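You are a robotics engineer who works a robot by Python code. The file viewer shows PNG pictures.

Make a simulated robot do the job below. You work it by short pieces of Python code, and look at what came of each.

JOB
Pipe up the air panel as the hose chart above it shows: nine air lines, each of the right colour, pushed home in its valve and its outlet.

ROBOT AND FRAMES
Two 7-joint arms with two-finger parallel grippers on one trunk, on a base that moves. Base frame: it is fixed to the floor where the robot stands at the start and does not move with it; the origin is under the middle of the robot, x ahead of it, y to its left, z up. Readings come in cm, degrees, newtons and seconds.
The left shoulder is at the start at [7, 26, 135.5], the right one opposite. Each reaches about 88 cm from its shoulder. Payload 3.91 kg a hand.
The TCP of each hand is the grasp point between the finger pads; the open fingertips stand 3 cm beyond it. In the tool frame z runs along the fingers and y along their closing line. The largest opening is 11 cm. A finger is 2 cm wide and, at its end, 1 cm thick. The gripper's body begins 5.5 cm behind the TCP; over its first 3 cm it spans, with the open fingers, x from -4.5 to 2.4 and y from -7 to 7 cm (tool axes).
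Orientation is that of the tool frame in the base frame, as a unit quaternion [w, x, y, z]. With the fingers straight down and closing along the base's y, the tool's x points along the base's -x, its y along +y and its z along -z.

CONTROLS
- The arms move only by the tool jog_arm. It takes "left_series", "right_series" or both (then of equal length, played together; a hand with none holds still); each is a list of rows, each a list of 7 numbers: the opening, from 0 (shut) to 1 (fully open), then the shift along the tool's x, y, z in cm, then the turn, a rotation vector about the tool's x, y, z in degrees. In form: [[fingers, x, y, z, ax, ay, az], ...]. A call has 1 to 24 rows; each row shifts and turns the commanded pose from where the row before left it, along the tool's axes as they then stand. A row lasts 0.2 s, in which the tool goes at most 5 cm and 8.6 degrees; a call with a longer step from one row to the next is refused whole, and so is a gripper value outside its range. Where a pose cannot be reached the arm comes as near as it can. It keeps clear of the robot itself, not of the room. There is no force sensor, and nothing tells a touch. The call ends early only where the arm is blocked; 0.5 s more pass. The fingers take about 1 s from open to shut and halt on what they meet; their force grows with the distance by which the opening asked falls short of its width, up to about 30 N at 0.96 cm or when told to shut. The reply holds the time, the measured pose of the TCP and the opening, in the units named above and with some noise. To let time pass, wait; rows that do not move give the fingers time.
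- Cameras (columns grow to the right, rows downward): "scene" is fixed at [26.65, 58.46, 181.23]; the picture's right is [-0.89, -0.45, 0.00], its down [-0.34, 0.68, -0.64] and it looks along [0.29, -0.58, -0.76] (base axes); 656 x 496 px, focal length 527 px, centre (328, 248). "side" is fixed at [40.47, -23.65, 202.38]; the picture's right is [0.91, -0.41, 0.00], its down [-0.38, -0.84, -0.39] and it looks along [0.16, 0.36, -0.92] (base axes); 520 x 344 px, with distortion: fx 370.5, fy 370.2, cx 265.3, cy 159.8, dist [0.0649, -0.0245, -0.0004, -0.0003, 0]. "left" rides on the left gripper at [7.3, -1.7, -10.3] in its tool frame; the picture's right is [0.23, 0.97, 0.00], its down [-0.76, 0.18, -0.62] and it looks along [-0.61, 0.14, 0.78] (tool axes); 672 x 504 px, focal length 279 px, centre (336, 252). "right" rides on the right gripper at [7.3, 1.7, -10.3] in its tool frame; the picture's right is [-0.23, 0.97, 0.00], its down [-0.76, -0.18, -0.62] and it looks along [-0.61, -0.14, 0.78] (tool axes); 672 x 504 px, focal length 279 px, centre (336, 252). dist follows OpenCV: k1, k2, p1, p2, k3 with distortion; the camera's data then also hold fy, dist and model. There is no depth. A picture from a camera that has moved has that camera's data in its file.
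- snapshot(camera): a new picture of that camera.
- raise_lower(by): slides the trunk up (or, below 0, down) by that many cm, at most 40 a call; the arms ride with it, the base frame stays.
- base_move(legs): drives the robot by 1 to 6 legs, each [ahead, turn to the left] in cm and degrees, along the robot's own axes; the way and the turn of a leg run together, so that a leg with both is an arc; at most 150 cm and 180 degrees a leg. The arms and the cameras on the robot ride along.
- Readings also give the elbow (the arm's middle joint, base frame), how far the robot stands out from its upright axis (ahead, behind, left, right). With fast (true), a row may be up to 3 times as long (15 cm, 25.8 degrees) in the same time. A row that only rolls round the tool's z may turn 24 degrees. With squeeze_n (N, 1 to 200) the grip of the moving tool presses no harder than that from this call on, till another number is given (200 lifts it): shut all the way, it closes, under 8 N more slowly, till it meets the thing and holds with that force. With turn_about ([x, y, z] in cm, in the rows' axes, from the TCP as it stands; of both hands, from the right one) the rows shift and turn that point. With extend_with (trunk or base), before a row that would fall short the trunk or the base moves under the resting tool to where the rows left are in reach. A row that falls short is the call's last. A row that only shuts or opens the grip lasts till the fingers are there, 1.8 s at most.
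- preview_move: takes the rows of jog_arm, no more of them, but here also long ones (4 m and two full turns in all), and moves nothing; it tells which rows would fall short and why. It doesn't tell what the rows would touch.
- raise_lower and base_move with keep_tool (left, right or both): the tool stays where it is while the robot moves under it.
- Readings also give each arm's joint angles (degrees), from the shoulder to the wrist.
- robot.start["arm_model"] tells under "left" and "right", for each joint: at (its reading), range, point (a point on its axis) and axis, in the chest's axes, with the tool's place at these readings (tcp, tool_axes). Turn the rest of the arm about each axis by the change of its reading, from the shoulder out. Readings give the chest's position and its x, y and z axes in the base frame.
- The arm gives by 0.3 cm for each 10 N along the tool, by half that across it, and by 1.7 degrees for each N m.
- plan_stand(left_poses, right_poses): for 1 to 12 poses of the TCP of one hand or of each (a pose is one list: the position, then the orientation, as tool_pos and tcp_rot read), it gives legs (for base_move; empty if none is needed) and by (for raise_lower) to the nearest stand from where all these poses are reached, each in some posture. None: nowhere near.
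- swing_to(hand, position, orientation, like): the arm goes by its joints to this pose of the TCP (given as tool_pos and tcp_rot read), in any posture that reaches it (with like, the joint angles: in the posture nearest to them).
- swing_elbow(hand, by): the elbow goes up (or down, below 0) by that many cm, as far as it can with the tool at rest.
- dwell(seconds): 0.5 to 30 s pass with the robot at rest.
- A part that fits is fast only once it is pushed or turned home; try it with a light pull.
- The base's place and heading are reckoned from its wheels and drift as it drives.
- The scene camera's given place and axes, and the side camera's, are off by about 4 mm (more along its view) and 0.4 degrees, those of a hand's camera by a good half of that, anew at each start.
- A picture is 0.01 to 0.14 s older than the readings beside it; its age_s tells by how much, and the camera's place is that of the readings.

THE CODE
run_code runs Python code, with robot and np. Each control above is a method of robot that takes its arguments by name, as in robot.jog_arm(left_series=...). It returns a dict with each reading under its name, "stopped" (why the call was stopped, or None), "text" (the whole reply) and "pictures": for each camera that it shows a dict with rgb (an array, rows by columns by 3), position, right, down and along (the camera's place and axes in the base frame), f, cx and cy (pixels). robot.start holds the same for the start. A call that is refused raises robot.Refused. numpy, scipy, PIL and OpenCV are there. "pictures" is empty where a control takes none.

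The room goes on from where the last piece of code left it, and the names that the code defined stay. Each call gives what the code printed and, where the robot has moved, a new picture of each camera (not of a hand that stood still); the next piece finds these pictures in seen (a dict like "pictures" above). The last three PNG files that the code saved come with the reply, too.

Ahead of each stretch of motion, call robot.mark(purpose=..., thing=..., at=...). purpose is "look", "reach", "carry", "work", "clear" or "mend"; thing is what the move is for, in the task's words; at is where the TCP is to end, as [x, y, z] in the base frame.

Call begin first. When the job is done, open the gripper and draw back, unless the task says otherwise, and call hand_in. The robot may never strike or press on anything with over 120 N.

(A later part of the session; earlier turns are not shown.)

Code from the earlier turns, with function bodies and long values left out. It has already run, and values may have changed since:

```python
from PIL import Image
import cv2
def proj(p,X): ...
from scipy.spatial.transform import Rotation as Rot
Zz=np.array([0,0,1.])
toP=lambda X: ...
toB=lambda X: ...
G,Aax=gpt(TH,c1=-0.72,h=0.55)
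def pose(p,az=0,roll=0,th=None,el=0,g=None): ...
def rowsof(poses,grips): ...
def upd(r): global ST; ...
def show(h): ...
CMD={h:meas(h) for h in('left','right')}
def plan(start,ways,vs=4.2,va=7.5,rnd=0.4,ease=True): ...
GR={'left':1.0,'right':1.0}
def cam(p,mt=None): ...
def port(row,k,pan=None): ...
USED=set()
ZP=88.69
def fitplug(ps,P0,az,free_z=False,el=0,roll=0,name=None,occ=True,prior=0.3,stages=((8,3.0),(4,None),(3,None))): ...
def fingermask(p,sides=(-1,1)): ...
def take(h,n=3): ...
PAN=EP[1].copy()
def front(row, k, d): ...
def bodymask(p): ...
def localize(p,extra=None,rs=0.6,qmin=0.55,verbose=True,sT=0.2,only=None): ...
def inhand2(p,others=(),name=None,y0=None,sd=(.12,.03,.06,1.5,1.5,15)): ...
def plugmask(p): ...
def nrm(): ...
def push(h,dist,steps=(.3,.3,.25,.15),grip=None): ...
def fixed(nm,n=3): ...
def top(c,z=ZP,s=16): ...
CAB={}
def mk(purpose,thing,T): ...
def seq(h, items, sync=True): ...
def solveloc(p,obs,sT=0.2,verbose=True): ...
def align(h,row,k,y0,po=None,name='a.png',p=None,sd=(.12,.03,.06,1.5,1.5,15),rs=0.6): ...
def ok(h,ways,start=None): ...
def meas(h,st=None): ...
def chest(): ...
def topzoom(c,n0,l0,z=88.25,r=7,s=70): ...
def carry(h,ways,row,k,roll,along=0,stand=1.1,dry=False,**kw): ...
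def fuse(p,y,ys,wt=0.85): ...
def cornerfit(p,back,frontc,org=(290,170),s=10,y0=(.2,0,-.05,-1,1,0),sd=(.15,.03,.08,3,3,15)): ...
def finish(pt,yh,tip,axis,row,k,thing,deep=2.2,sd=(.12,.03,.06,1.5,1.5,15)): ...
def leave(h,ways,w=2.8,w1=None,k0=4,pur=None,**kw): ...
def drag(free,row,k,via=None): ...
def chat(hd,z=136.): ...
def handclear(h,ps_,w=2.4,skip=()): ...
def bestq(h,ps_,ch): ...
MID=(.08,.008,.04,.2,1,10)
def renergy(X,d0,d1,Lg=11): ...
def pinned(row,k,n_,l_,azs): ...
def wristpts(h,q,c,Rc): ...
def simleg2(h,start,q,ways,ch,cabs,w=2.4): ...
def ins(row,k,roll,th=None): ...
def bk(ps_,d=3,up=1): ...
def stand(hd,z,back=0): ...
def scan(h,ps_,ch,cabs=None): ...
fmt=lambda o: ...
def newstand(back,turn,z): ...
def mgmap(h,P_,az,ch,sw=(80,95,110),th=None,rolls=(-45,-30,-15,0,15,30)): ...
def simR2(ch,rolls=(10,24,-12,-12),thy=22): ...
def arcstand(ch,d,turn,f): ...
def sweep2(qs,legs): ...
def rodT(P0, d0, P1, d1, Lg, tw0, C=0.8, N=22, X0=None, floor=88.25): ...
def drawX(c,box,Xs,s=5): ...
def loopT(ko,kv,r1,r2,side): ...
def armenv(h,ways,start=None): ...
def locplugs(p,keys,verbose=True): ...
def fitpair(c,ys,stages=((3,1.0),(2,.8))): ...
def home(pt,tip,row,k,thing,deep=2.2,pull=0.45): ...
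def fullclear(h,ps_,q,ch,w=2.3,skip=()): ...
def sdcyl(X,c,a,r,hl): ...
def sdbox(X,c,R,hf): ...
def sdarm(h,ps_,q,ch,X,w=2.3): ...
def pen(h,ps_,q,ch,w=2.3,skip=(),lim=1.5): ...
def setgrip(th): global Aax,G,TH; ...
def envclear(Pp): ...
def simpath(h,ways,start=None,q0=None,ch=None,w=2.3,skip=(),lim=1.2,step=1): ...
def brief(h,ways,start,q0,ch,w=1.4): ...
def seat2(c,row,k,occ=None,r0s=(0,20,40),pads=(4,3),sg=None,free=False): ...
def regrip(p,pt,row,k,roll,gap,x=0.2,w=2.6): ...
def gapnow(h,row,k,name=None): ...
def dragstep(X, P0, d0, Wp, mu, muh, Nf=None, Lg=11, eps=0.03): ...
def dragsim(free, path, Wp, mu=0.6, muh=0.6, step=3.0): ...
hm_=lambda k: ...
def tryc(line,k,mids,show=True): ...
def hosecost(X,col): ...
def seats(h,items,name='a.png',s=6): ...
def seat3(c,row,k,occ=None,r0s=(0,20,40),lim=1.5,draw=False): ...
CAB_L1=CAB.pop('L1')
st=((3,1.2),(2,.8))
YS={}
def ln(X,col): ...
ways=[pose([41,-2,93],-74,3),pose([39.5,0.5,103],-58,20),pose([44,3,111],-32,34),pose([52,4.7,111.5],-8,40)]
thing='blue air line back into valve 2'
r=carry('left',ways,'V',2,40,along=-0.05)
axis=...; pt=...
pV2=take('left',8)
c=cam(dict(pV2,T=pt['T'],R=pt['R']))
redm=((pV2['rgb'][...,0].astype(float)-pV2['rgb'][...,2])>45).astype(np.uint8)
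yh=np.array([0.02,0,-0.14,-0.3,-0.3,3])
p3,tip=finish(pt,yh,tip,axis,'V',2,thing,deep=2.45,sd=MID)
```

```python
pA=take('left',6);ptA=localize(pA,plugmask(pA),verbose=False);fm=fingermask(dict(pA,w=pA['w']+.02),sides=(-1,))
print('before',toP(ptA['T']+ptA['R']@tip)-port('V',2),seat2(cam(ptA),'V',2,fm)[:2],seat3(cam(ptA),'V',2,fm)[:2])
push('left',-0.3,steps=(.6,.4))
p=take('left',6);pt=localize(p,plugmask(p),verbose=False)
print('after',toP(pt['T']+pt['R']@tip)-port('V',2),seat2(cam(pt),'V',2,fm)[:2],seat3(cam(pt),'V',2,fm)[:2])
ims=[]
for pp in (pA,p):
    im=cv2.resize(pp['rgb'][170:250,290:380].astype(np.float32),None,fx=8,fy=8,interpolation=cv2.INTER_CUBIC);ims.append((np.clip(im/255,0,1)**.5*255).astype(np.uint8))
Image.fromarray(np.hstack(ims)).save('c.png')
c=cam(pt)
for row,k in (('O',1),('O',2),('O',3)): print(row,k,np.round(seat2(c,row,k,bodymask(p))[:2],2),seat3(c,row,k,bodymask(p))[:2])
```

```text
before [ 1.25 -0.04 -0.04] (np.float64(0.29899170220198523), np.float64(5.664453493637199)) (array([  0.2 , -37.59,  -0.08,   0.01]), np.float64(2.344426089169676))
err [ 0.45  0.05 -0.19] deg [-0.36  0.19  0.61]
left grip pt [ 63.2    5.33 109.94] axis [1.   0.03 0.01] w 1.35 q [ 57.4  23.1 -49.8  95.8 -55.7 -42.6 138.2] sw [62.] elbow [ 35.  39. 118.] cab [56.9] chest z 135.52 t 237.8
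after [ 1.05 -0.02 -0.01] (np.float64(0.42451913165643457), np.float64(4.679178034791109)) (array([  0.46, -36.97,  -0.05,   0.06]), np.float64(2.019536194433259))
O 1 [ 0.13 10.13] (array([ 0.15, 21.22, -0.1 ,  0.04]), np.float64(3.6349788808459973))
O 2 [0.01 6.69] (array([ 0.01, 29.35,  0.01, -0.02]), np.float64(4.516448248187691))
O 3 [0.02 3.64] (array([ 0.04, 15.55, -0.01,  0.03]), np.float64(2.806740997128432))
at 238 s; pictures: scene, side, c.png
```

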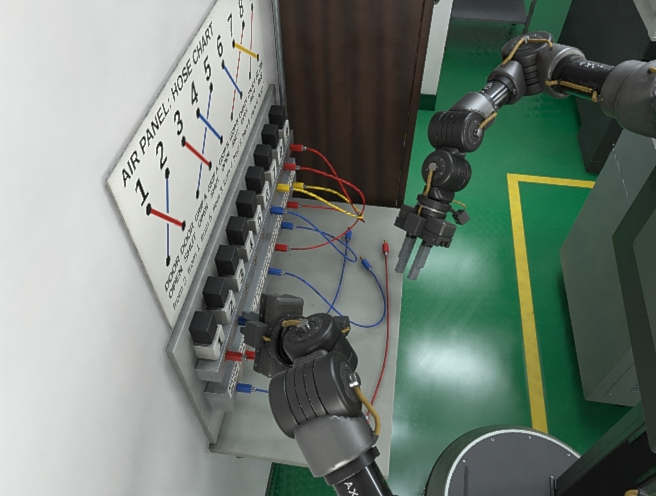

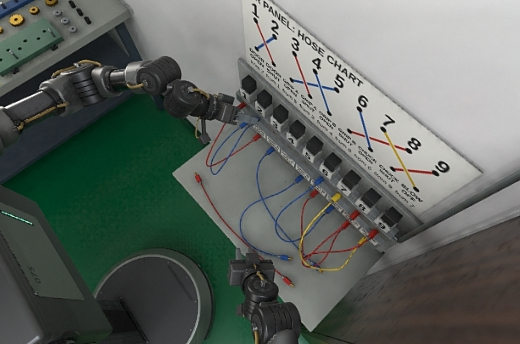

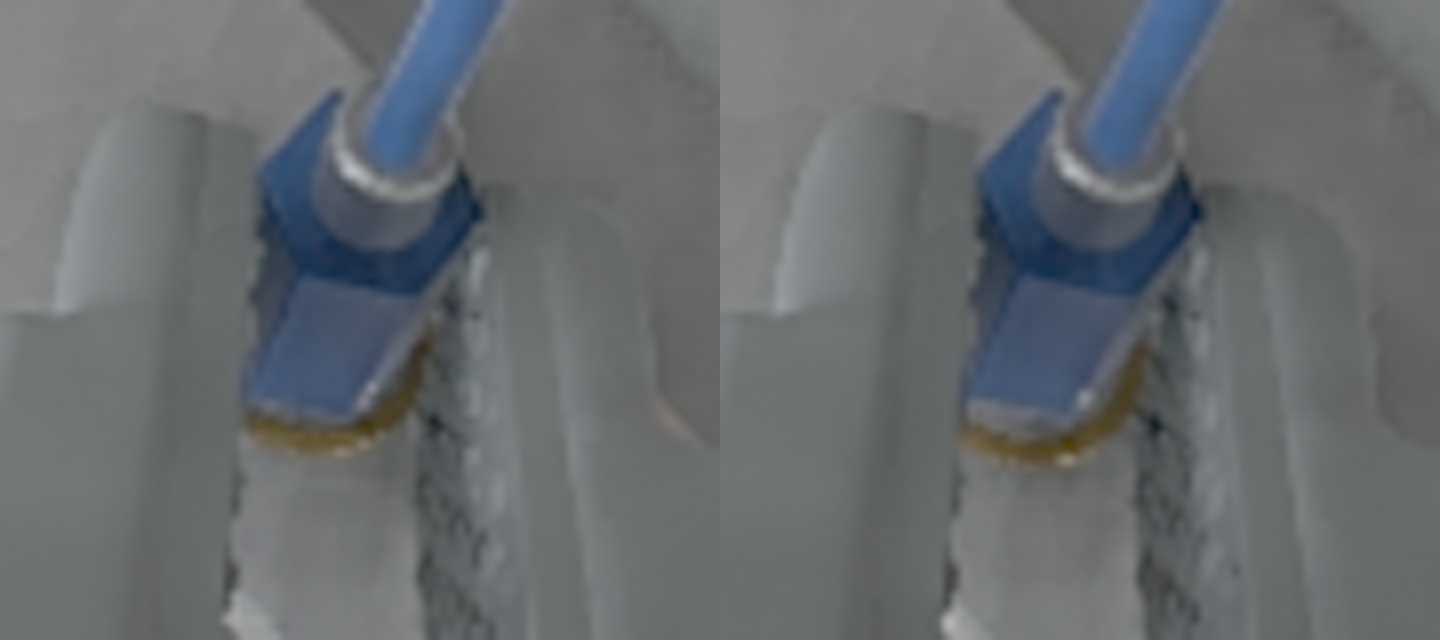

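```python
mk('mend',thing,toB(port('V',2))-1.3*nrm()-meas('left')[1]@G)
T,R=CMD['left'];n=nrm();off=toB([0,0.0,-0.13]);ps=[(T+off+s*n,R) for s in (0.8,1.5,2.0,2.35)]
r=upd(robot.jog_arm(left_series=rowsof([CMD['left']]+ps,[0.]*4)));CMD['left']=ps[-1]
print('err',toP(meas('left')[0]-CMD['left'][0]),'deg',toP(np.degrees(Rot.from_matrix(meas('left')[1]@R.T).as_rotvec())))
p=take('left',6);pt=localize(p,plugmask(p),verbose=False)
print('loaded',toP(pt['T']+pt['R']@tip)-port('V',2),'grip',toP(pt['T']+pt['R']@G)-port('V',2),seat2(cam(pt),'V',2,fm)[:2],seat3(cam(pt),'V',2,fm)[:2]);inhand2(pt,y0=yh,sd=MID)
ims=[]
for pp in (pA,p):
    im=cv2.resize(pp['rgb'][170:250,290:380].astype(np.float32),None,fx=8,fy=8,interpolation=cv2.INTER_CUBIC);ims.append((np.clip(im/255,0,1)**.5*255).astype(np.uint8))
Image.fromarray(np.hstack(ims)).save('c.png');pL=p;ptL=pt
```

```text
err [-1.57 -0.05  0.06] deg [ 0.06  1.33 -1.05]
loaded [ 1.34 -0.06 -0.02] grip [-1.37  0.07  0.15] (np.float64(-0.031004763706351086), np.float64(3.6757893546515947)) (array([-0.  , 22.89, -0.02,  0.05]), np.float64(2.0315195728421163))
  in hand [ 0.15 -0.01 -0.17 -0.01  0.5   1.8 ] rms 2.48 tip(grip fr) [ 2.76 -0.01 -0.15] tip(panel) [ 66.14   5.08 109.95]
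at 239 s; pictures: scene, right, left, side, c.png
```

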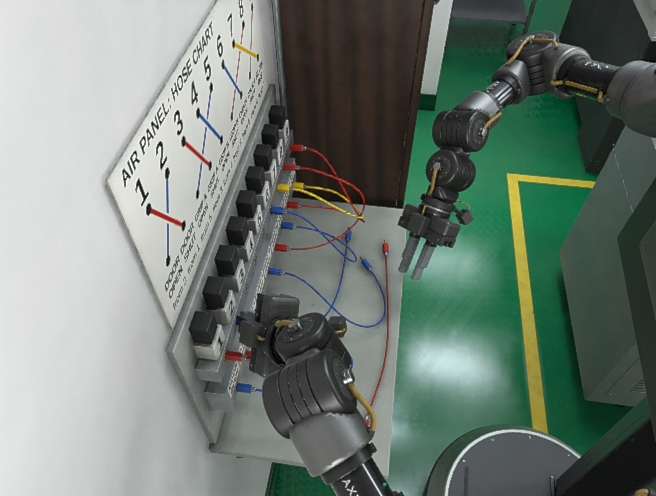

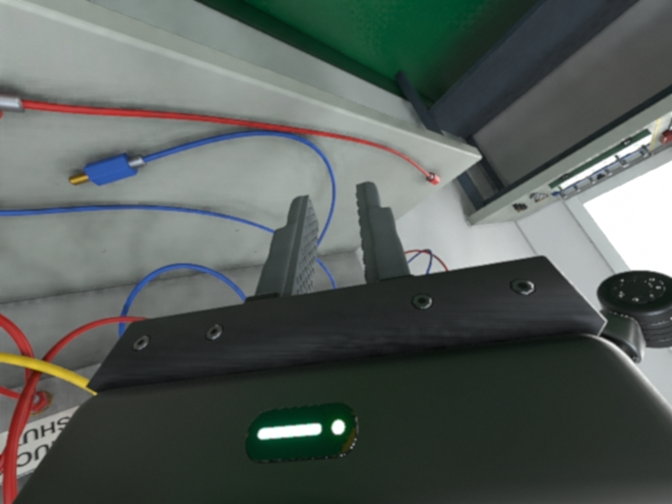

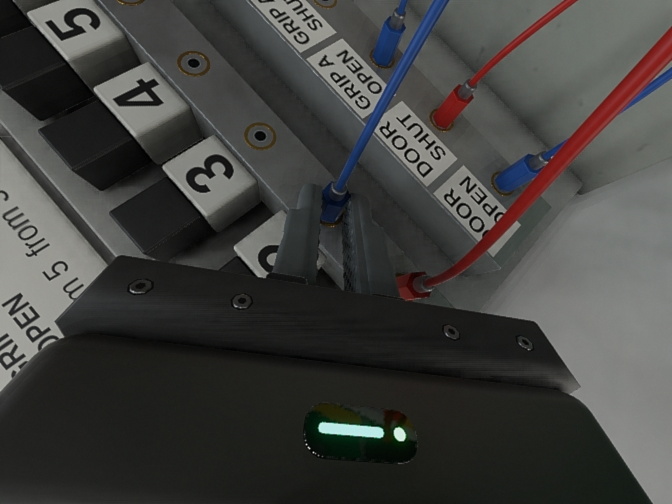

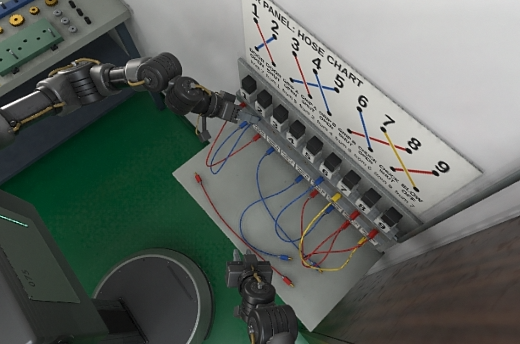

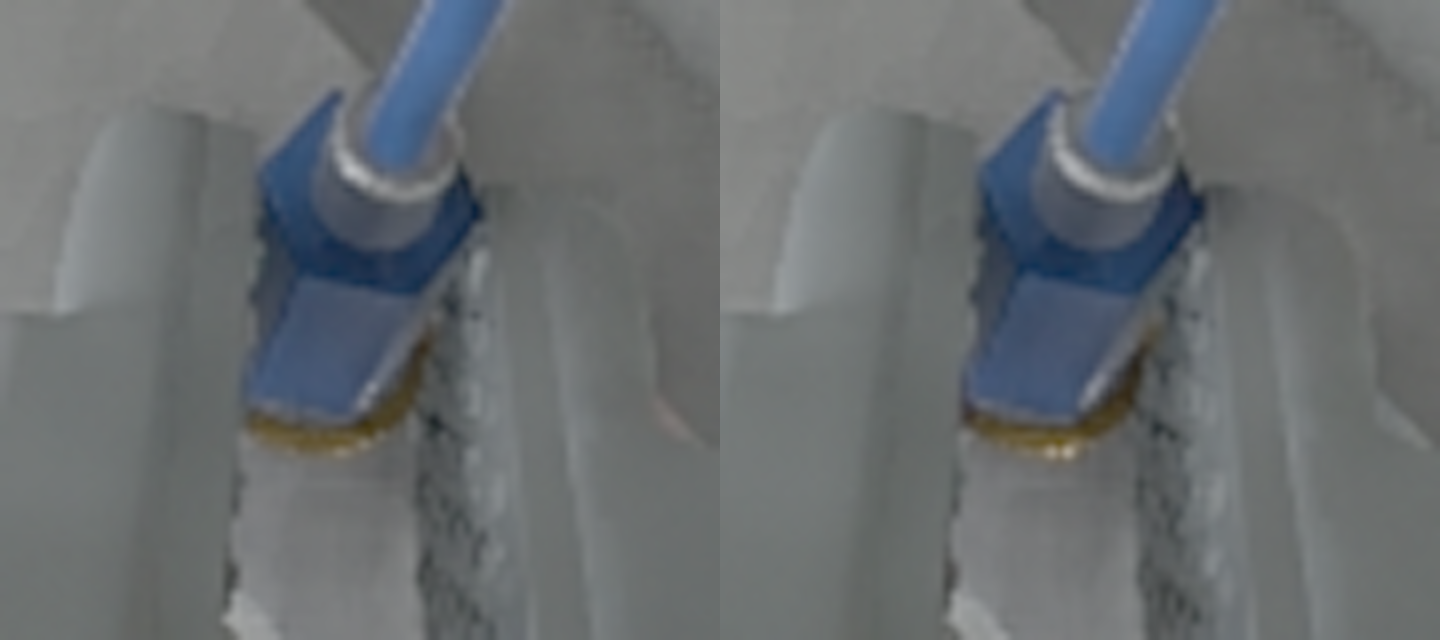

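```python
T0=meas('left')[0];push('left',-((CMD['left'][0]-T0)@n+0.45),steps=(.6,.4))
p=take('left',6);pt=localize(p,plugmask(p),verbose=False)
print('pulled',toP(pt['T']+pt['R']@tip)-port('V',2),'moved',(pt['T']-ptL['T'])@n,seat2(cam(pt),'V',2,fm)[:2],seat3(cam(pt),'V',2,fm)[:2]);inhand2(pt,y0=yh,sd=MID)
ims=[]
for pp in (pL,p):
    im=cv2.resize(pp['rgb'][170:250,290:380].astype(np.float32),None,fx=8,fy=8,interpolation=cv2.INTER_CUBIC);ims.append((np.clip(im/255,0,1)**.5*255).astype(np.uint8))
Image.fromarray(np.hstack(ims)).save('c.png')
```

```text
err [ 0.29 -0.06 -0.  ] deg [-0.38  0.07  0.27]
left grip pt [ 63.37   5.21 110.  ] axis [1.   0.02 0.01] w 1.35 q [ 57.9  23.3 -50.3  95.1 -55.1 -41.8 137.9] sw [62.] elbow [ 35.  39. 118.] cab [57.] chest z 135.56 t 239.7
pulled [ 1.32 -0.03  0.01] moved -0.10388922082573211 (np.float64(0.12848101027736286), np.float64(4.734157337319056)) (array([ 0.18, 22.31, -0.04,  0.07]), np.float64(2.1260407040829543))
  in hand [ 0.15 -0.01 -0.16 -0.04  0.24  1.96] rms 2.48 tip(grip fr) [ 2.76 -0.01 -0.15] tip(panel) [ 66.12   5.11 109.96]
at 240 s; pictures: scene, right, side, c.png
```

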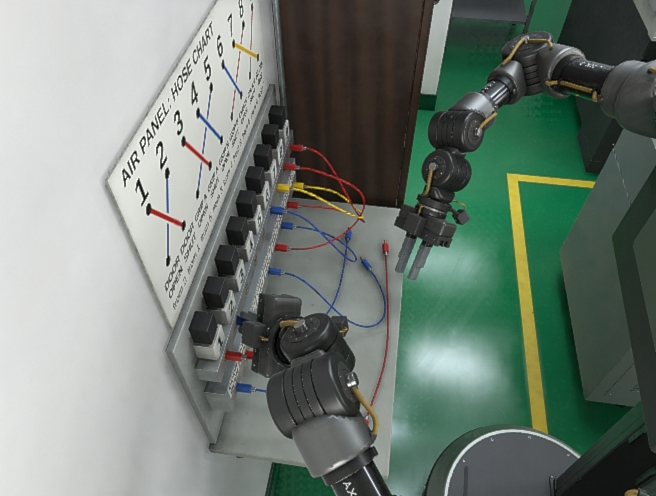

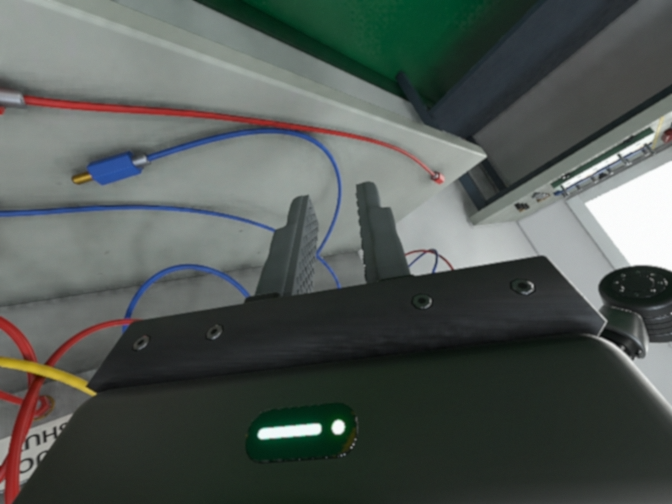

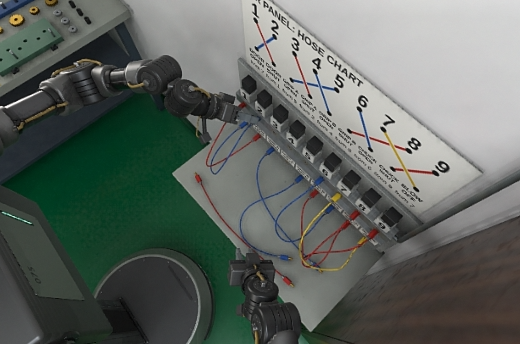

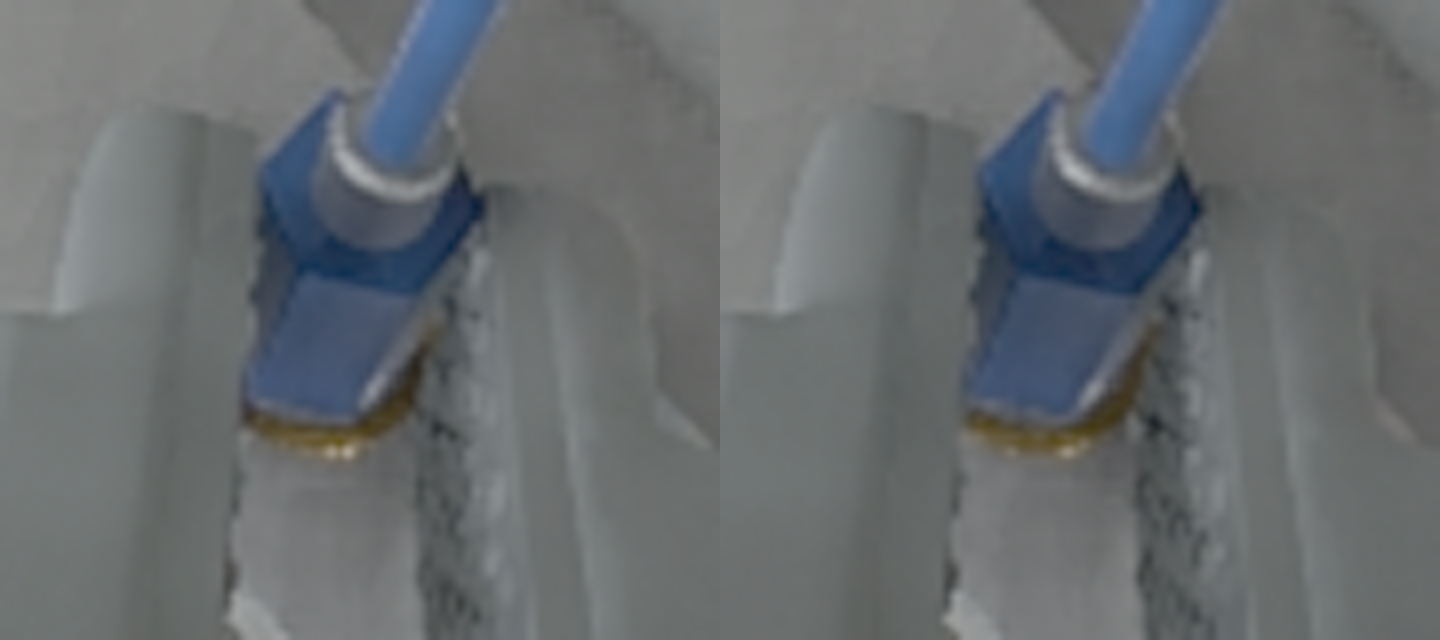

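```python
pM=p;ptM=pt
push('left',-0.35,steps=(.6,.4))
p=take('left',6);pt=localize(p,plugmask(p),verbose=False)
print('pulled',toP(pt['T']+pt['R']@tip)-port('V',2),'moved',(pt['T']-ptL['T'])@n,seat2(cam(pt),'V',2,fm)[:2],seat3(cam(pt),'V',2,fm)[:2]);inhand2(pt,y0=yh,sd=MID)
ims=[]
for pp in (pL,p):
    im=cv2.resize(pp['rgb'][170:250,290:380].astype(np.float32),None,fx=8,fy=8,interpolation=cv2.INTER_CUBIC);ims.append((np.clip(im/255,0,1)**.5*255).astype(np.uint8))
Image.fromarray(np.hstack(ims)).save('c.png')
```

```text
err [ 0.53 -0.01 -0.03] deg [-0.54  0.2   0.69]
left grip pt [ 63.27   5.26 109.97] axis [1.   0.03 0.01] w 1.35 q [ 57.6  23.4 -50.3  95.8 -55.1 -42.2 138.2] sw [62.] elbow [ 35.  40. 118.] cab [56.9] chest z 135.56 t 240.4
pulled [ 1.03 -0.01  0.  ] moved -0.39670554392221763 (np.float64(0.4116356322496614), np.float64(5.257533455941858)) (array([ 0.47, 22.25, -0.05,  0.07]), np.float64(2.421201749906018))
  in hand [ 0.15 -0.01 -0.16 -0.03  0.57  2.31] rms 2.55 tip(grip fr) [ 2.76 -0.01 -0.14] tip(panel) [ 65.83   5.14 109.97]
at 240 s; pictures: scene, side, c.png
```

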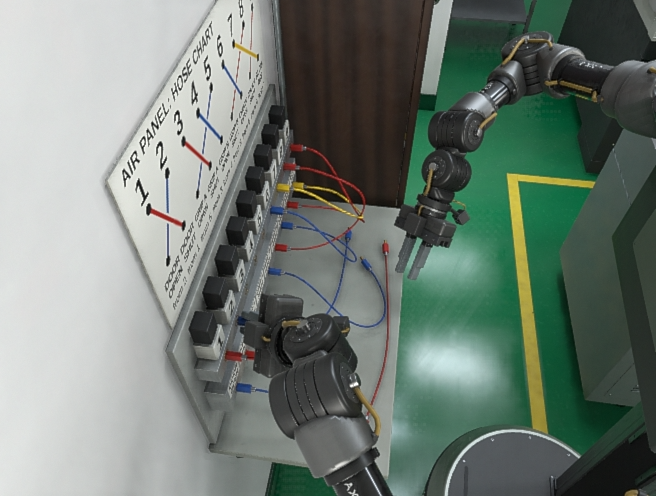

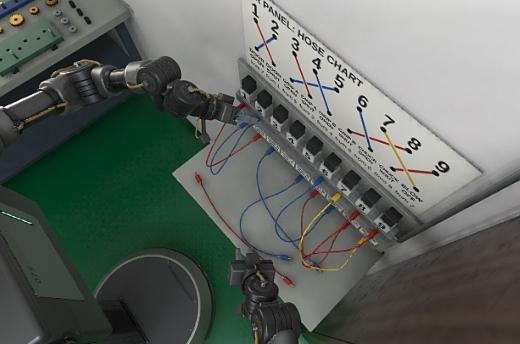

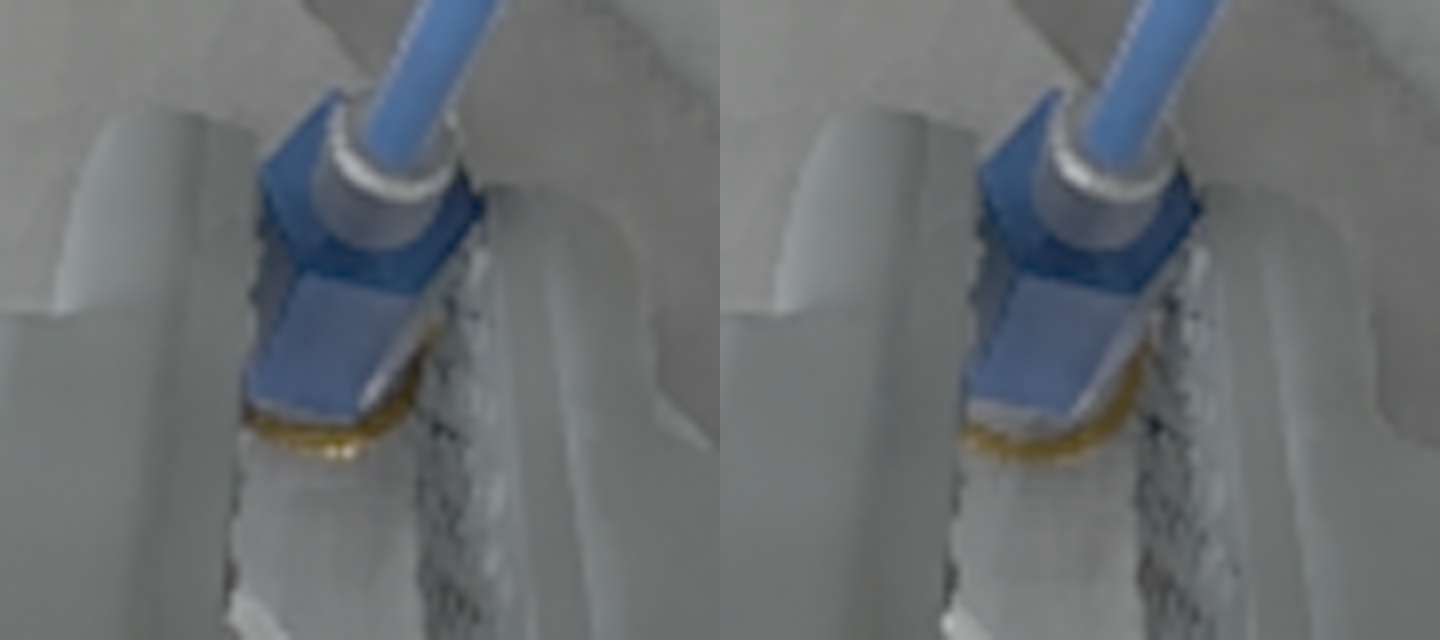

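```python
push('left',1.85,steps=(.45,.35,.2))
p=take('left',8);pt=localize(p,plugmask(p),verbose=False);c=cam(pt)
print('loaded',toP(pt['T']+pt['R']@tip)-port('V',2),seat2(c,'V',2,fm)[:2],seat3(c,'V',2,fm)[:2])
ims=[]
for row,k in (('O',1),('O',2),('O',3),('V',1)):
    oc=bodymask(p)|fingermask(p)
    print(row,k,np.round(seat2(c,row,k,oc)[:2],2),seat3(c,row,k,oc)[:2])
    u=proj(c,toB(port(row,k))).round().astype(int);x0=max(0,u[0]-22);y0=max(0,u[1]-42)
    im=cv2.resize(p['rgb'][y0:y0+60,x0:x0+66].astype(np.float32),None,fx=8,fy=8,interpolation=cv2.INTER_CUBIC);ims.append((np.clip(im/255,0,1)**.6*255).astype(np.uint8))
Image.fromarray(np.vstack([np.hstack(ims[:2]),np.hstack(ims[2:])])).save('c.png')
S=fixed('scene',5);D=fixed('side',5);CAB['L1']=CAB_L1
Image.fromarray(drawX(D,(180,90,280,200),[CAB['L1'],CAB['L0']],s=9)).save('b.png')
```

```text
err [-1.12 -0.02  0.15] deg [-0.08  1.22 -0.67]
left grip pt [ 63.4    5.24 110.11] axis [ 1.    0.   -0.01] w 1.35 q [ 58.7  22.7 -50.   92.2 -56.2 -39.4 136.8] sw [63.] elbow [ 35.  40. 119.] cab [57.1] chest z 135.45 t 241.4
loaded [ 1.29 -0.03  0.  ] (np.float64(0.00213308827151775), np.float64(3.808024298221529)) (array([ 0.03, 22.67, -0.02,  0.05]), np.float64(2.05403849021475))
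O 1 [ 0.12 24.13] (array([ 0.14, 20.45, -0.09,  0.02]), np.float64(12.359930533180421))
O 2 [0.05 7.25] (array([ 0.03, 28.95,  0.02, -0.03]), np.float64(4.4889743909304824))
O 3 [0.04 3.6 ] (array([ 0.04, 15.81, -0.01,  0.01]), np.float64(2.907238546759127))
V 1 [-0.04  3.39] (array([-0.68, 10.11,  0.16, -0.32]), np.float64(2.3439421638698374))
at 241 s; pictures: scene, right, side, c.png, b.png
```

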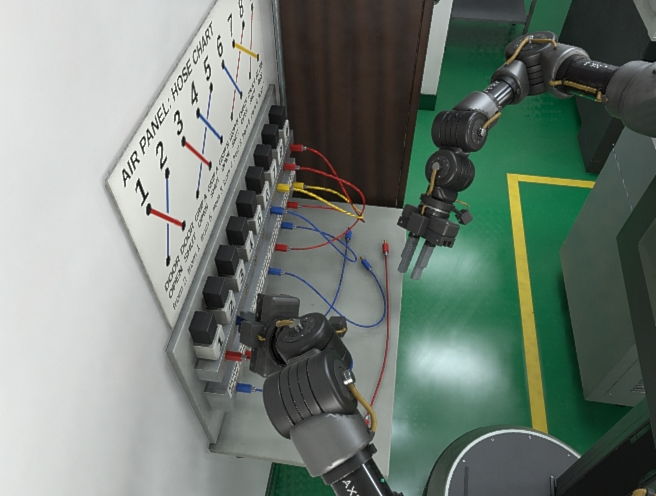

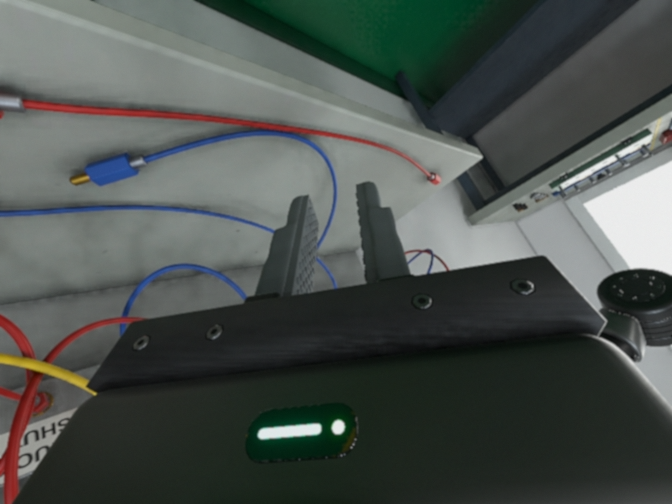

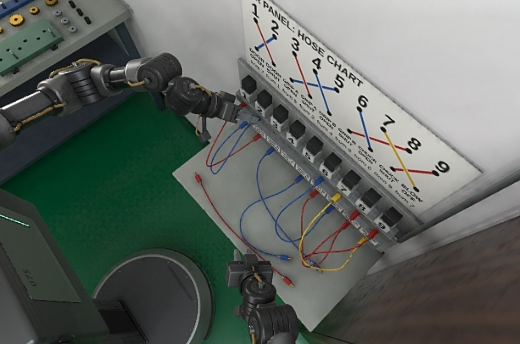

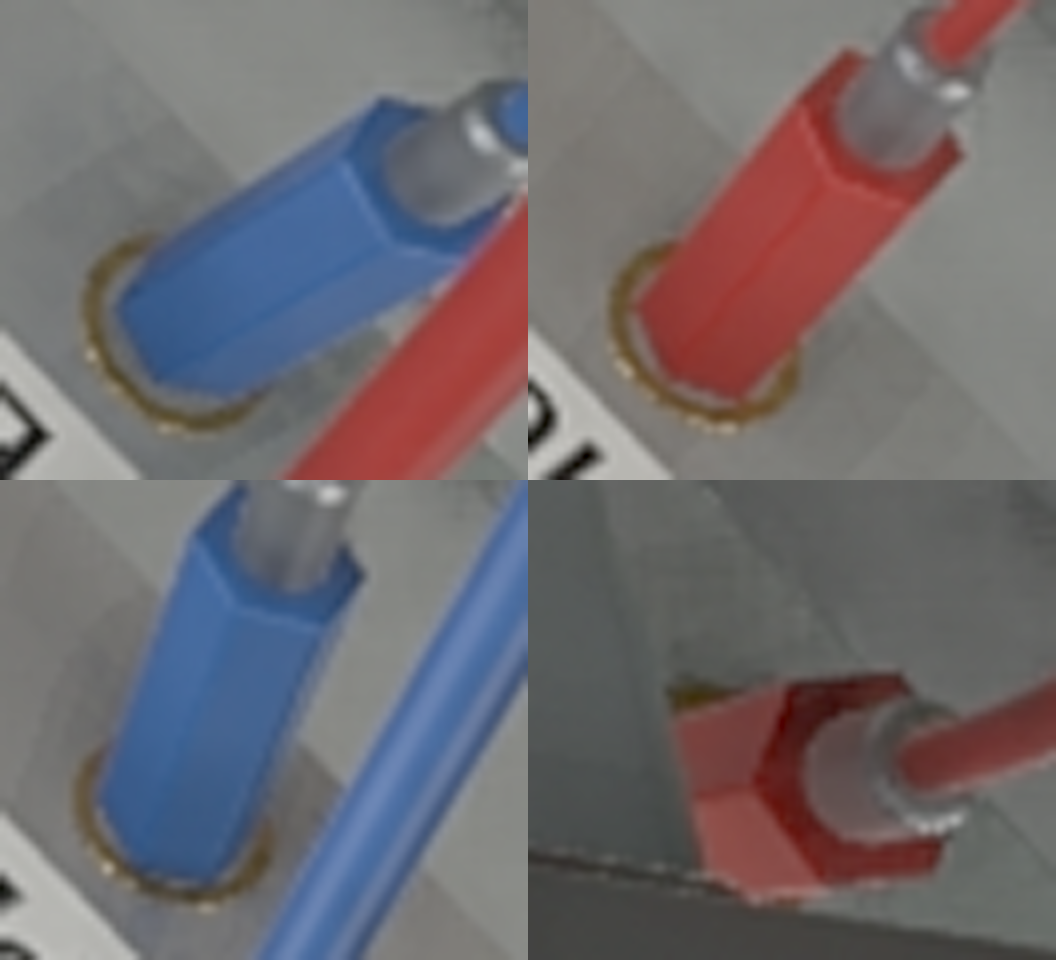

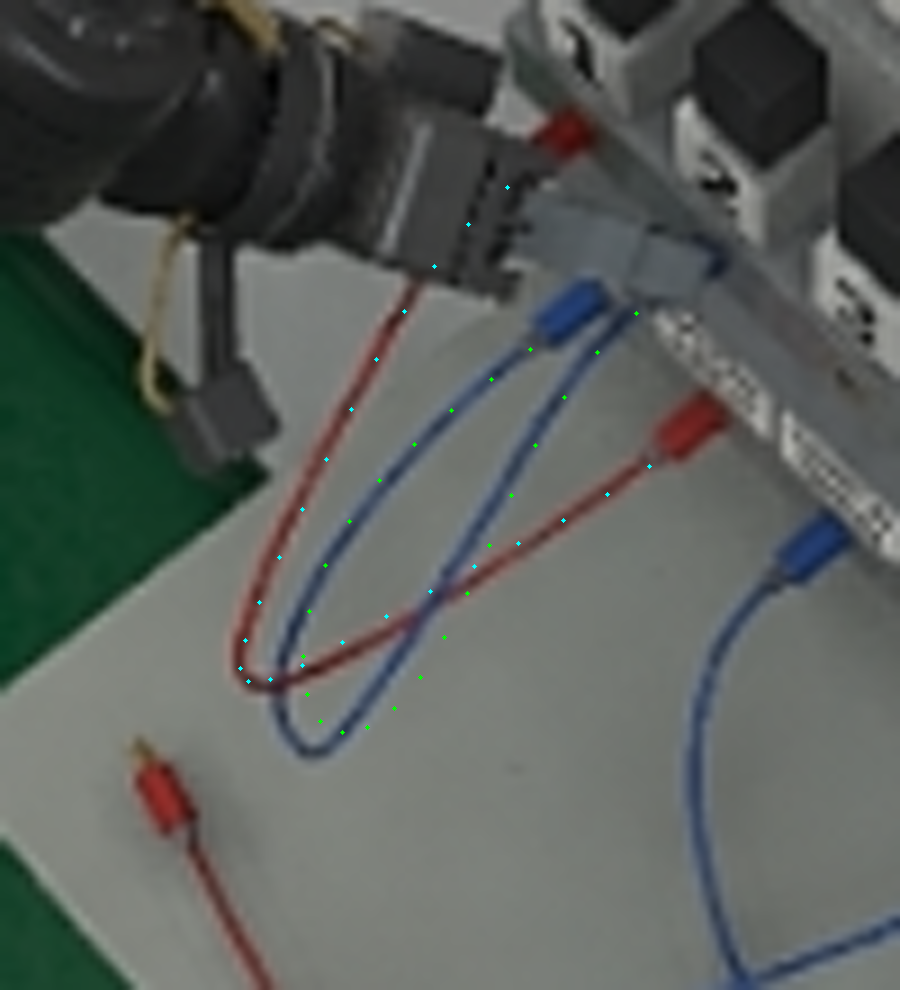

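```python
T,R=meas('left');USED.add(('V',2))
for roll in (60,70,80):
    print('roll',roll)
    tg=pose(port('O',1)-1.4*toP(nrm()),PAN[3],roll)
    ways=[bk((T,R),3,0.3),pose([60,11,114.5],0,48),pose([59.5,17,109],0,roll-5),pose([60,16.5,101.5],0,roll),bk(tg,2.2,0),tg]
    e,q=simpath('left',ways,w=2.4,skip=[('V',2),('O',1)],lim=1.5,step=1 if roll==70 else 4)
```

```text
roll 60
   [ 62.2   6.2 111.5] mg 23(j5) sw 62 hand 5.8 arm 13.4 {}
   [ 59.6  16.7 107.9] mg 41(j5) sw 61 hand 10.3 arm 16.1 {}
   [63.3 11.3 99. ] mg 51(j2) sw 54 hand 4.7 arm 12.4 {'L1fin': 1.1}
roll 70
   [ 62.2   6.2 111.6] mg 23(j5) sw 62 hand 5.9 arm 13.4 {}
   [ 60.7   9.1 113.5] mg 23(j5) sw 62 hand 7.7 arm 15.4 {'L0fin': 1.5, 'V1fin': 1.4}
   [ 59.9  12.1 113.5] mg 29(j5) sw 60 hand 9.2 arm 16.1 {}
   [ 59.7  14.6 111.2] mg 36(j7) sw 59 hand 9.9 arm 16.1 {}
   [ 59.6  16.6 108.4] mg 41(j7) sw 59 hand 11.0 arm 16.1 {}
   [ 59.8  16.7 104.6] mg 47(j7) sw 58 hand 10.8 arm 15.8 {}
   [ 60.5  15.6 101.1] mg 52(j7) sw 56 hand 9.9 arm 15.1 {}
   [62.2 12.6 99.5] mg 52(j2) sw 53 hand 6.7 arm 13.5 {'L1fin': 1.2}
   [63.3 11.3 99. ] mg 50(j2) sw 52 hand 5.2 arm 12.4 {'L1fin': 1.1}
roll 80
   [ 62.1   6.3 111.6] mg 22(j5) sw 62 hand 5.9 arm 13.5 {}
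   [ 59.7  15.1 110.8] mg 38(j7) sw 57 hand 10.7 arm 16.1 {}
   [62.2 12.7 99.3] mg 50(j2) sw 50 hand 7.0 arm 12.2 {'L1fin': 1.3}
   [63.3 11.3 99. ] mg 48(j2) sw 49 hand 5.8 arm 11.2 {'L1fin': 1.1}
at 241 s; pictures: none, as the robot has not moved
```

```python
def release(h,ways,w=2.4,relax=0.85,vs=4.0):
    T,R=CMD[h];neu=(T-relax*nrm(),R);ps,_=plan(neu,ways,vs=vs);rows=(rowsof([CMD[h],neu],[0.]) if relax else [])+[[w/11,0,0,0,0,0,0]]+rowsof([neu]+ps,[w/11]*len(ps))
    for i in range(0,len(rows),24):
        r=upd(robot.jog_arm(**{h+'_series':rows[i:i+24]}))
        if r.get('stopped'): print(r['text']);break
    CMD[h]=ps[-1];GR[h]=w/11;print('err',toP(meas(h)[0]-CMD[h][0]));show(h);return r
roll=69;thing='blue air line in outlet DOOR OPEN'
tg=pose(port('O',1)-1.5*toP(nrm()),PAN[3],roll)
ways=[bk((T,R),3,0.5),pose([59.7,11,115.2],0,48),pose([59.5,17,109],0,roll-5),pose([60,16.5,101.5],0,roll),bk(tg,2.2,0)]
if ok('left',ways):
    mk('mend',thing,tg[0]);release('left',ways,relax=1.0)
    p=take('left',6);pt=localize(p);c=cam(pt)
    for row,k in (('O',1),('O',2),('O',3),('V',1),('V',2)):
        oc=bodymask(p)|fingermask(p);u=proj(c,toB(port(row,k)))
        if 0<u[0]<672 and 0<u[1]<504: print(row,k,u.round(),np.round(seat2(c,row,k,oc)[:2],2),seat3(c,row,k,oc)[:2])
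```

```text
err [0.01 0.03 0.09]
left grip pt [61.83 12.92 99.71] axis [ 1.    0.02 -0.01] w 2.37 q [ 29.6  30.5 -36.   86.3 -27.8  -4.7 117.1] sw [53.] elbow [ 22.  45. 108.] cab [70.] chest z 135.68 t 244.6
  V3 [ 0.36 -0.05] q0.89 v1.00;
  left dT [-0.16 -0.16 -0.02] sd [0.14 0.16 0.07] dR [ 0.02 -0.01 -0.03] px 0.02
O 1 [330. 199.] [0.49 8.43] (array([ 0.27, 77.59, -0.09,  0.07]), np.float64(2.3783360331017396))
O 2 [311. 116.] [0.06 7.19] (array([ -0.01, -34.12,  -0.07,   0.03]), np.float64(3.5957550675616723))
O 3 [294.  42.] [0.09 3.94] (array([  0.1 , -40.77,   0.  ,   0.07]), np.float64(2.271771500438761))
V 1 [144. 224.] [ 0.04 12.48] (array([-0.02,  6.62, -0.06, -0.01]), np.float64(5.532915955637069))
V 2 [134. 127.] [0.09 7.55] (array([ 0.05, 20.37, -0.04, -0.03]), np.float64(3.7889781882183566))
at 245 s; pictures: scene, right, left, side
```

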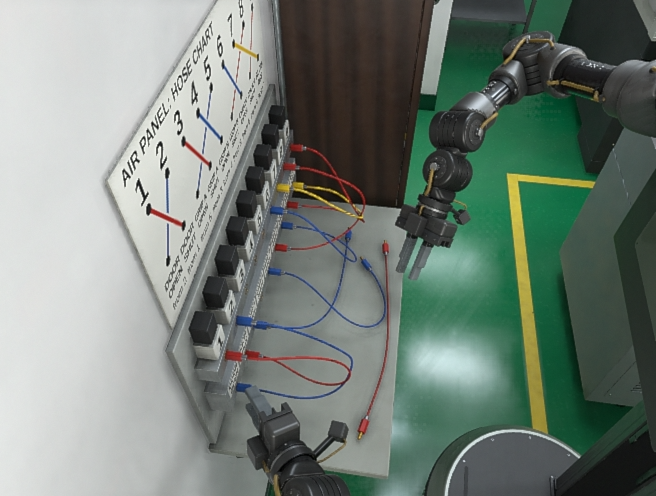

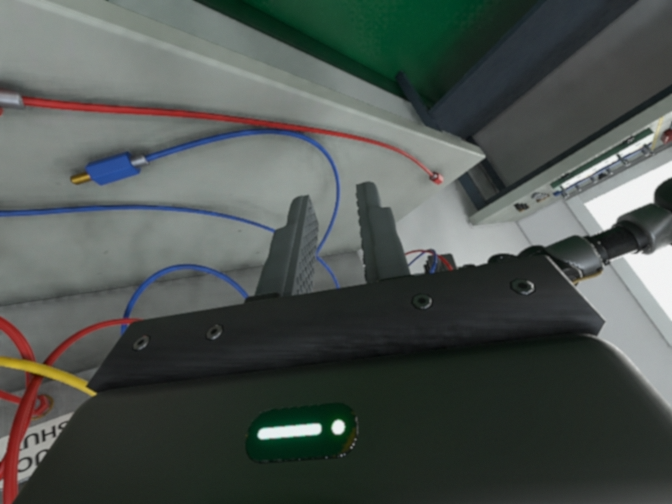

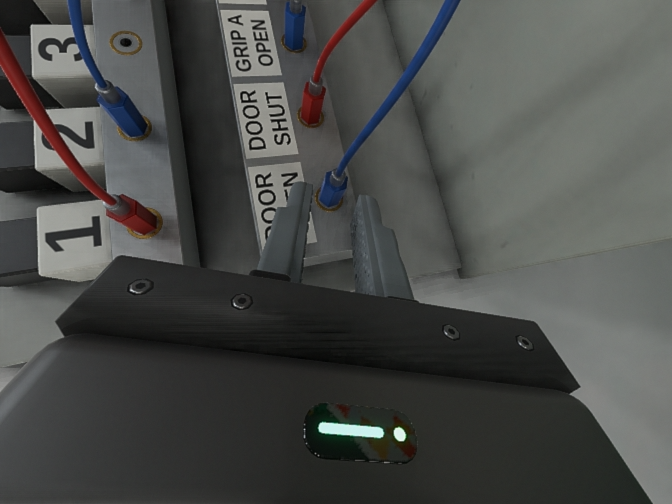

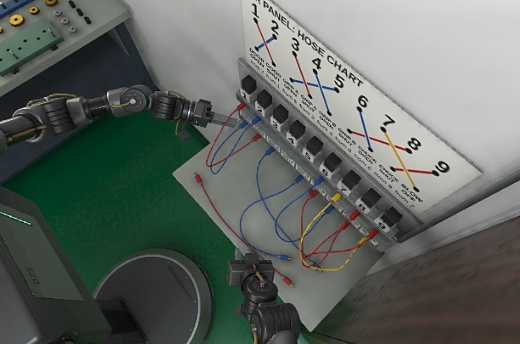

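```python
def loc3(p,items,extra=None,verbose=True):
    pt=localize(p,extra,verbose=False);c=cam(pt);obs=list(p['ports']);oc=bodymask(p)|fingermask(p);yw=np.radians(PAN[3]);ax=toB([-np.sin(yw),np.cos(yw),0]);gs={}
    if extra is not None: oc|=extra
    for row,k in items:
        y_,cs,m=seat3(c,row,k,oc);gs[row+str(k)]=(round(float(y_[0]),2),round(float(cs),1));obs.append((row,k,proj(c,toB(port(row,k))+y_[2]*ax+y_[3]*Zz)))
    if verbose: print('  gaps',gs)
    return solveloc(p,obs,verbose=verbose)
pt=loc3(p,[('O',1),('O',2),('O',3),('V',1),('V',2)])
T,R=pose(port('O',1)-(1.215+0.18+0.15)*toP(nrm()),PAN[3],roll);a=(T-(pt['T']-p['T']),p['R']@pt['R'].T@R)
seq('left',[(a,2.4,2),(None,2.4,1),(None,0,1)])
p=take('left',6);pt=loc3(p,[('O',2),('V',1),('V',2)],plugmask(p));pA=p
fm=fingermask(dict(p,w=p['w']+.02),sides=(-1,))
print('grip - port',toP(pt['T']+pt['R']@G)-port('O',1),seat2(cam(pt),'O',1,fm)[:2],seat3(cam(pt),'O',1,fm)[:2])
```

```text
gaps {'O1': (0.27, 2.4), 'O2': (-0.01, 3.6), 'O3': (0.1, 2.3), 'V1': (-0.02, 5.5), 'V2': (0.05, 3.8)}
  left ['V3', 'O1', 'O2', 'O3', 'V1', 'V2'] dT [-0.27 -0.04 -0.04] sd [0.03 0.02 0.02] dR [ 0.07 -0.02 -0.03] px 0.29
err [-0.15 -0.09 -0.04] deg [ 0.21  0.02 -0.  ]
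left grip pt [63.26 11.23 98.98] axis [ 1.    0.01 -0.  ] w 1.18 q [ 31.8  27.6 -37.2  82.  -27.5  -4.7 114.9] sw [52.] elbow [ 24.  43. 108.] cab [68.3] chest z 135.68 t 246.1
  gaps {'O2': (-0.02, 3.7), 'V1': (-0.03, 5.6), 'V2': (0.01, 3.6)}
  left ['V3', 'O2', 'V1', 'V2'] dT [-0.15  0.04  0.02] sd [0.03 0.02 0.02] dR [0.24 0.04 0.06] px 0.23
grip - port [-1.58 -0.01  0.  ] (np.float64(0.25627589985069626), np.float64(3.08312067194922)) (array([ 0.26, 18.1 , -0.  ,  0.02]), np.float64(2.254475765219269))
at 246 s; pictures: scene, left, side
```

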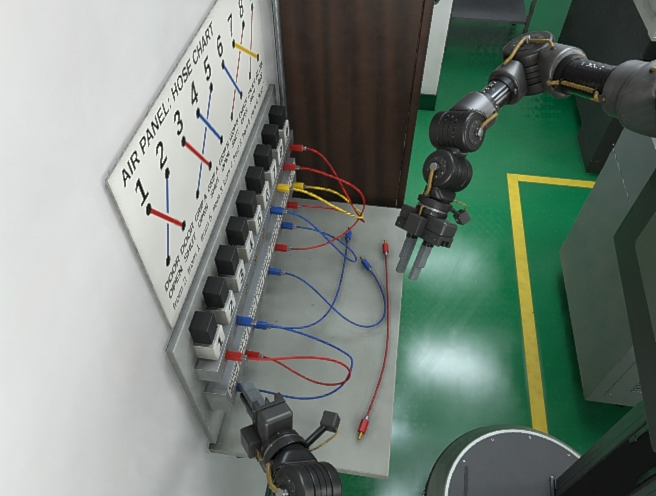

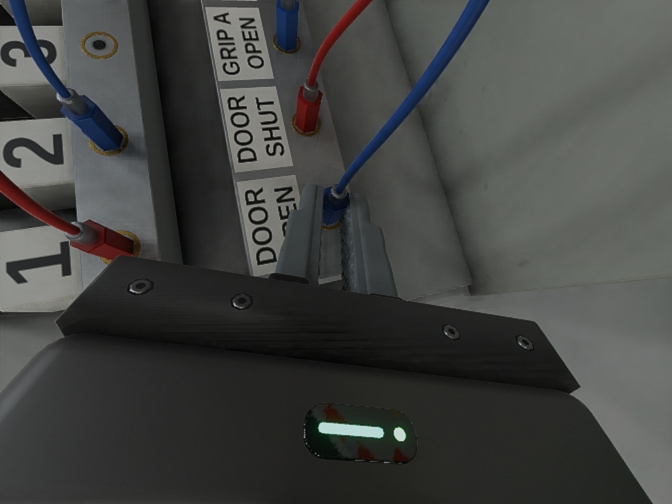

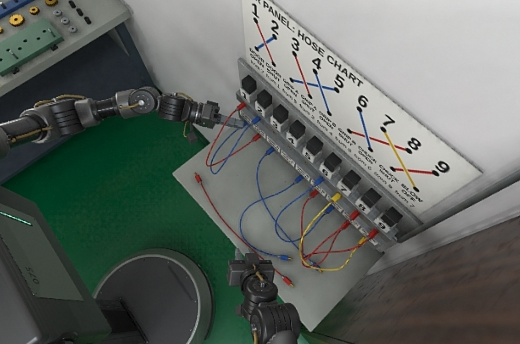

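```python
push('left',1.45,steps=(.45,.35,.2))
p=take('left',6);pt=loc3(p,[('O',2),('V',1),('V',2)],plugmask(p))
print('grip - port',toP(pt['T']+pt['R']@G)-port('O',1),seat2(cam(pt),'O',1,fm)[:2],seat3(cam(pt),'O',1,fm)[:2])
ims=[]
for pp in (pA,p):
    im=cv2.resize(pp['rgb'][170:250,290:380].astype(np.float32),None,fx=8,fy=8,interpolation=cv2.INTER_CUBIC);ims.append((np.clip(im/255,0,1)**.5*255).astype(np.uint8))
Image.fromarray(np.hstack(ims)).save('c.png')
S=fixed('scene',5);D=fixed('side',5)
for k,(P_,az) in dict(L7L=([43.3,10.3,ZP],68),L7R=([42.5,-31.4,ZP],-87),L5R=([46.3,-26,ZP],-53)).items():
    YS[k]=fitplug([S],P_,az,stages=st);fitplug([D],P_,az,stages=st)
Image.fromarray(np.vstack([top(S),top(D)]).astype(np.uint8)).save('a.png')
Image.fromarray(np.hstack([drawX(S,(230,290,390,440),[CAB['L1'],CAB['L0']],s=6),drawX(D,(180,100,280,200),[CAB['L1'],CAB['L0']],s=9)])).save('b.png')
```

```text
err [-1.53 -0.12 -0.07] deg [ 0.25  0.4  -1.08]
left grip pt [63.28 11.19 98.94] axis [ 1.   -0.01 -0.01] w 1.18 q [ 33.8  27.8 -39.1  79.4 -28.   -2.3 115.7] sw [54.] elbow [ 25.  44. 108.] cab [68.5] chest z 135.47 t 247.0
  gaps {'O2': (-0.01, 4.0), 'V1': (-0.02, 5.7), 'V2': (0.02, 3.8)}
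  left ['V3', 'O2', 'V1', 'V2'] dT [-0.03  0.1   0.09] sd [0.03 0.02 0.02] dR [ 0.13 -0.02  0.  ] px 0.19
grip - port [-1.44  0.    0.03] (np.float64(0.0680108850719469), np.float64(3.8128891092803814)) (array([ 0.08, 17.29, -0.  ,  0.04]), np.float64(2.5230768787577196))
plug [42.95 10.78 88.69 77.03  0.    0.  ] rms 2.88
plug [42.76 10.73 88.69 76.96  0.    0.  ] rms 1.81
plug [ 42.41 -31.11  88.69 -83.39   0.     0.  ] rms 1.99
plug [ 42.44 -31.64  88.69 -83.67   0.     0.  ] rms 2.34
plug [ 46.24 -25.89  88.69 -53.91   0.     0.  ] rms 1.69
plug [ 46.28 -26.14  88.69 -53.26   0.     0.  ] rms 1.92
at 247 s; pictures: scene, right, side, c.png, a.png, b.png
```

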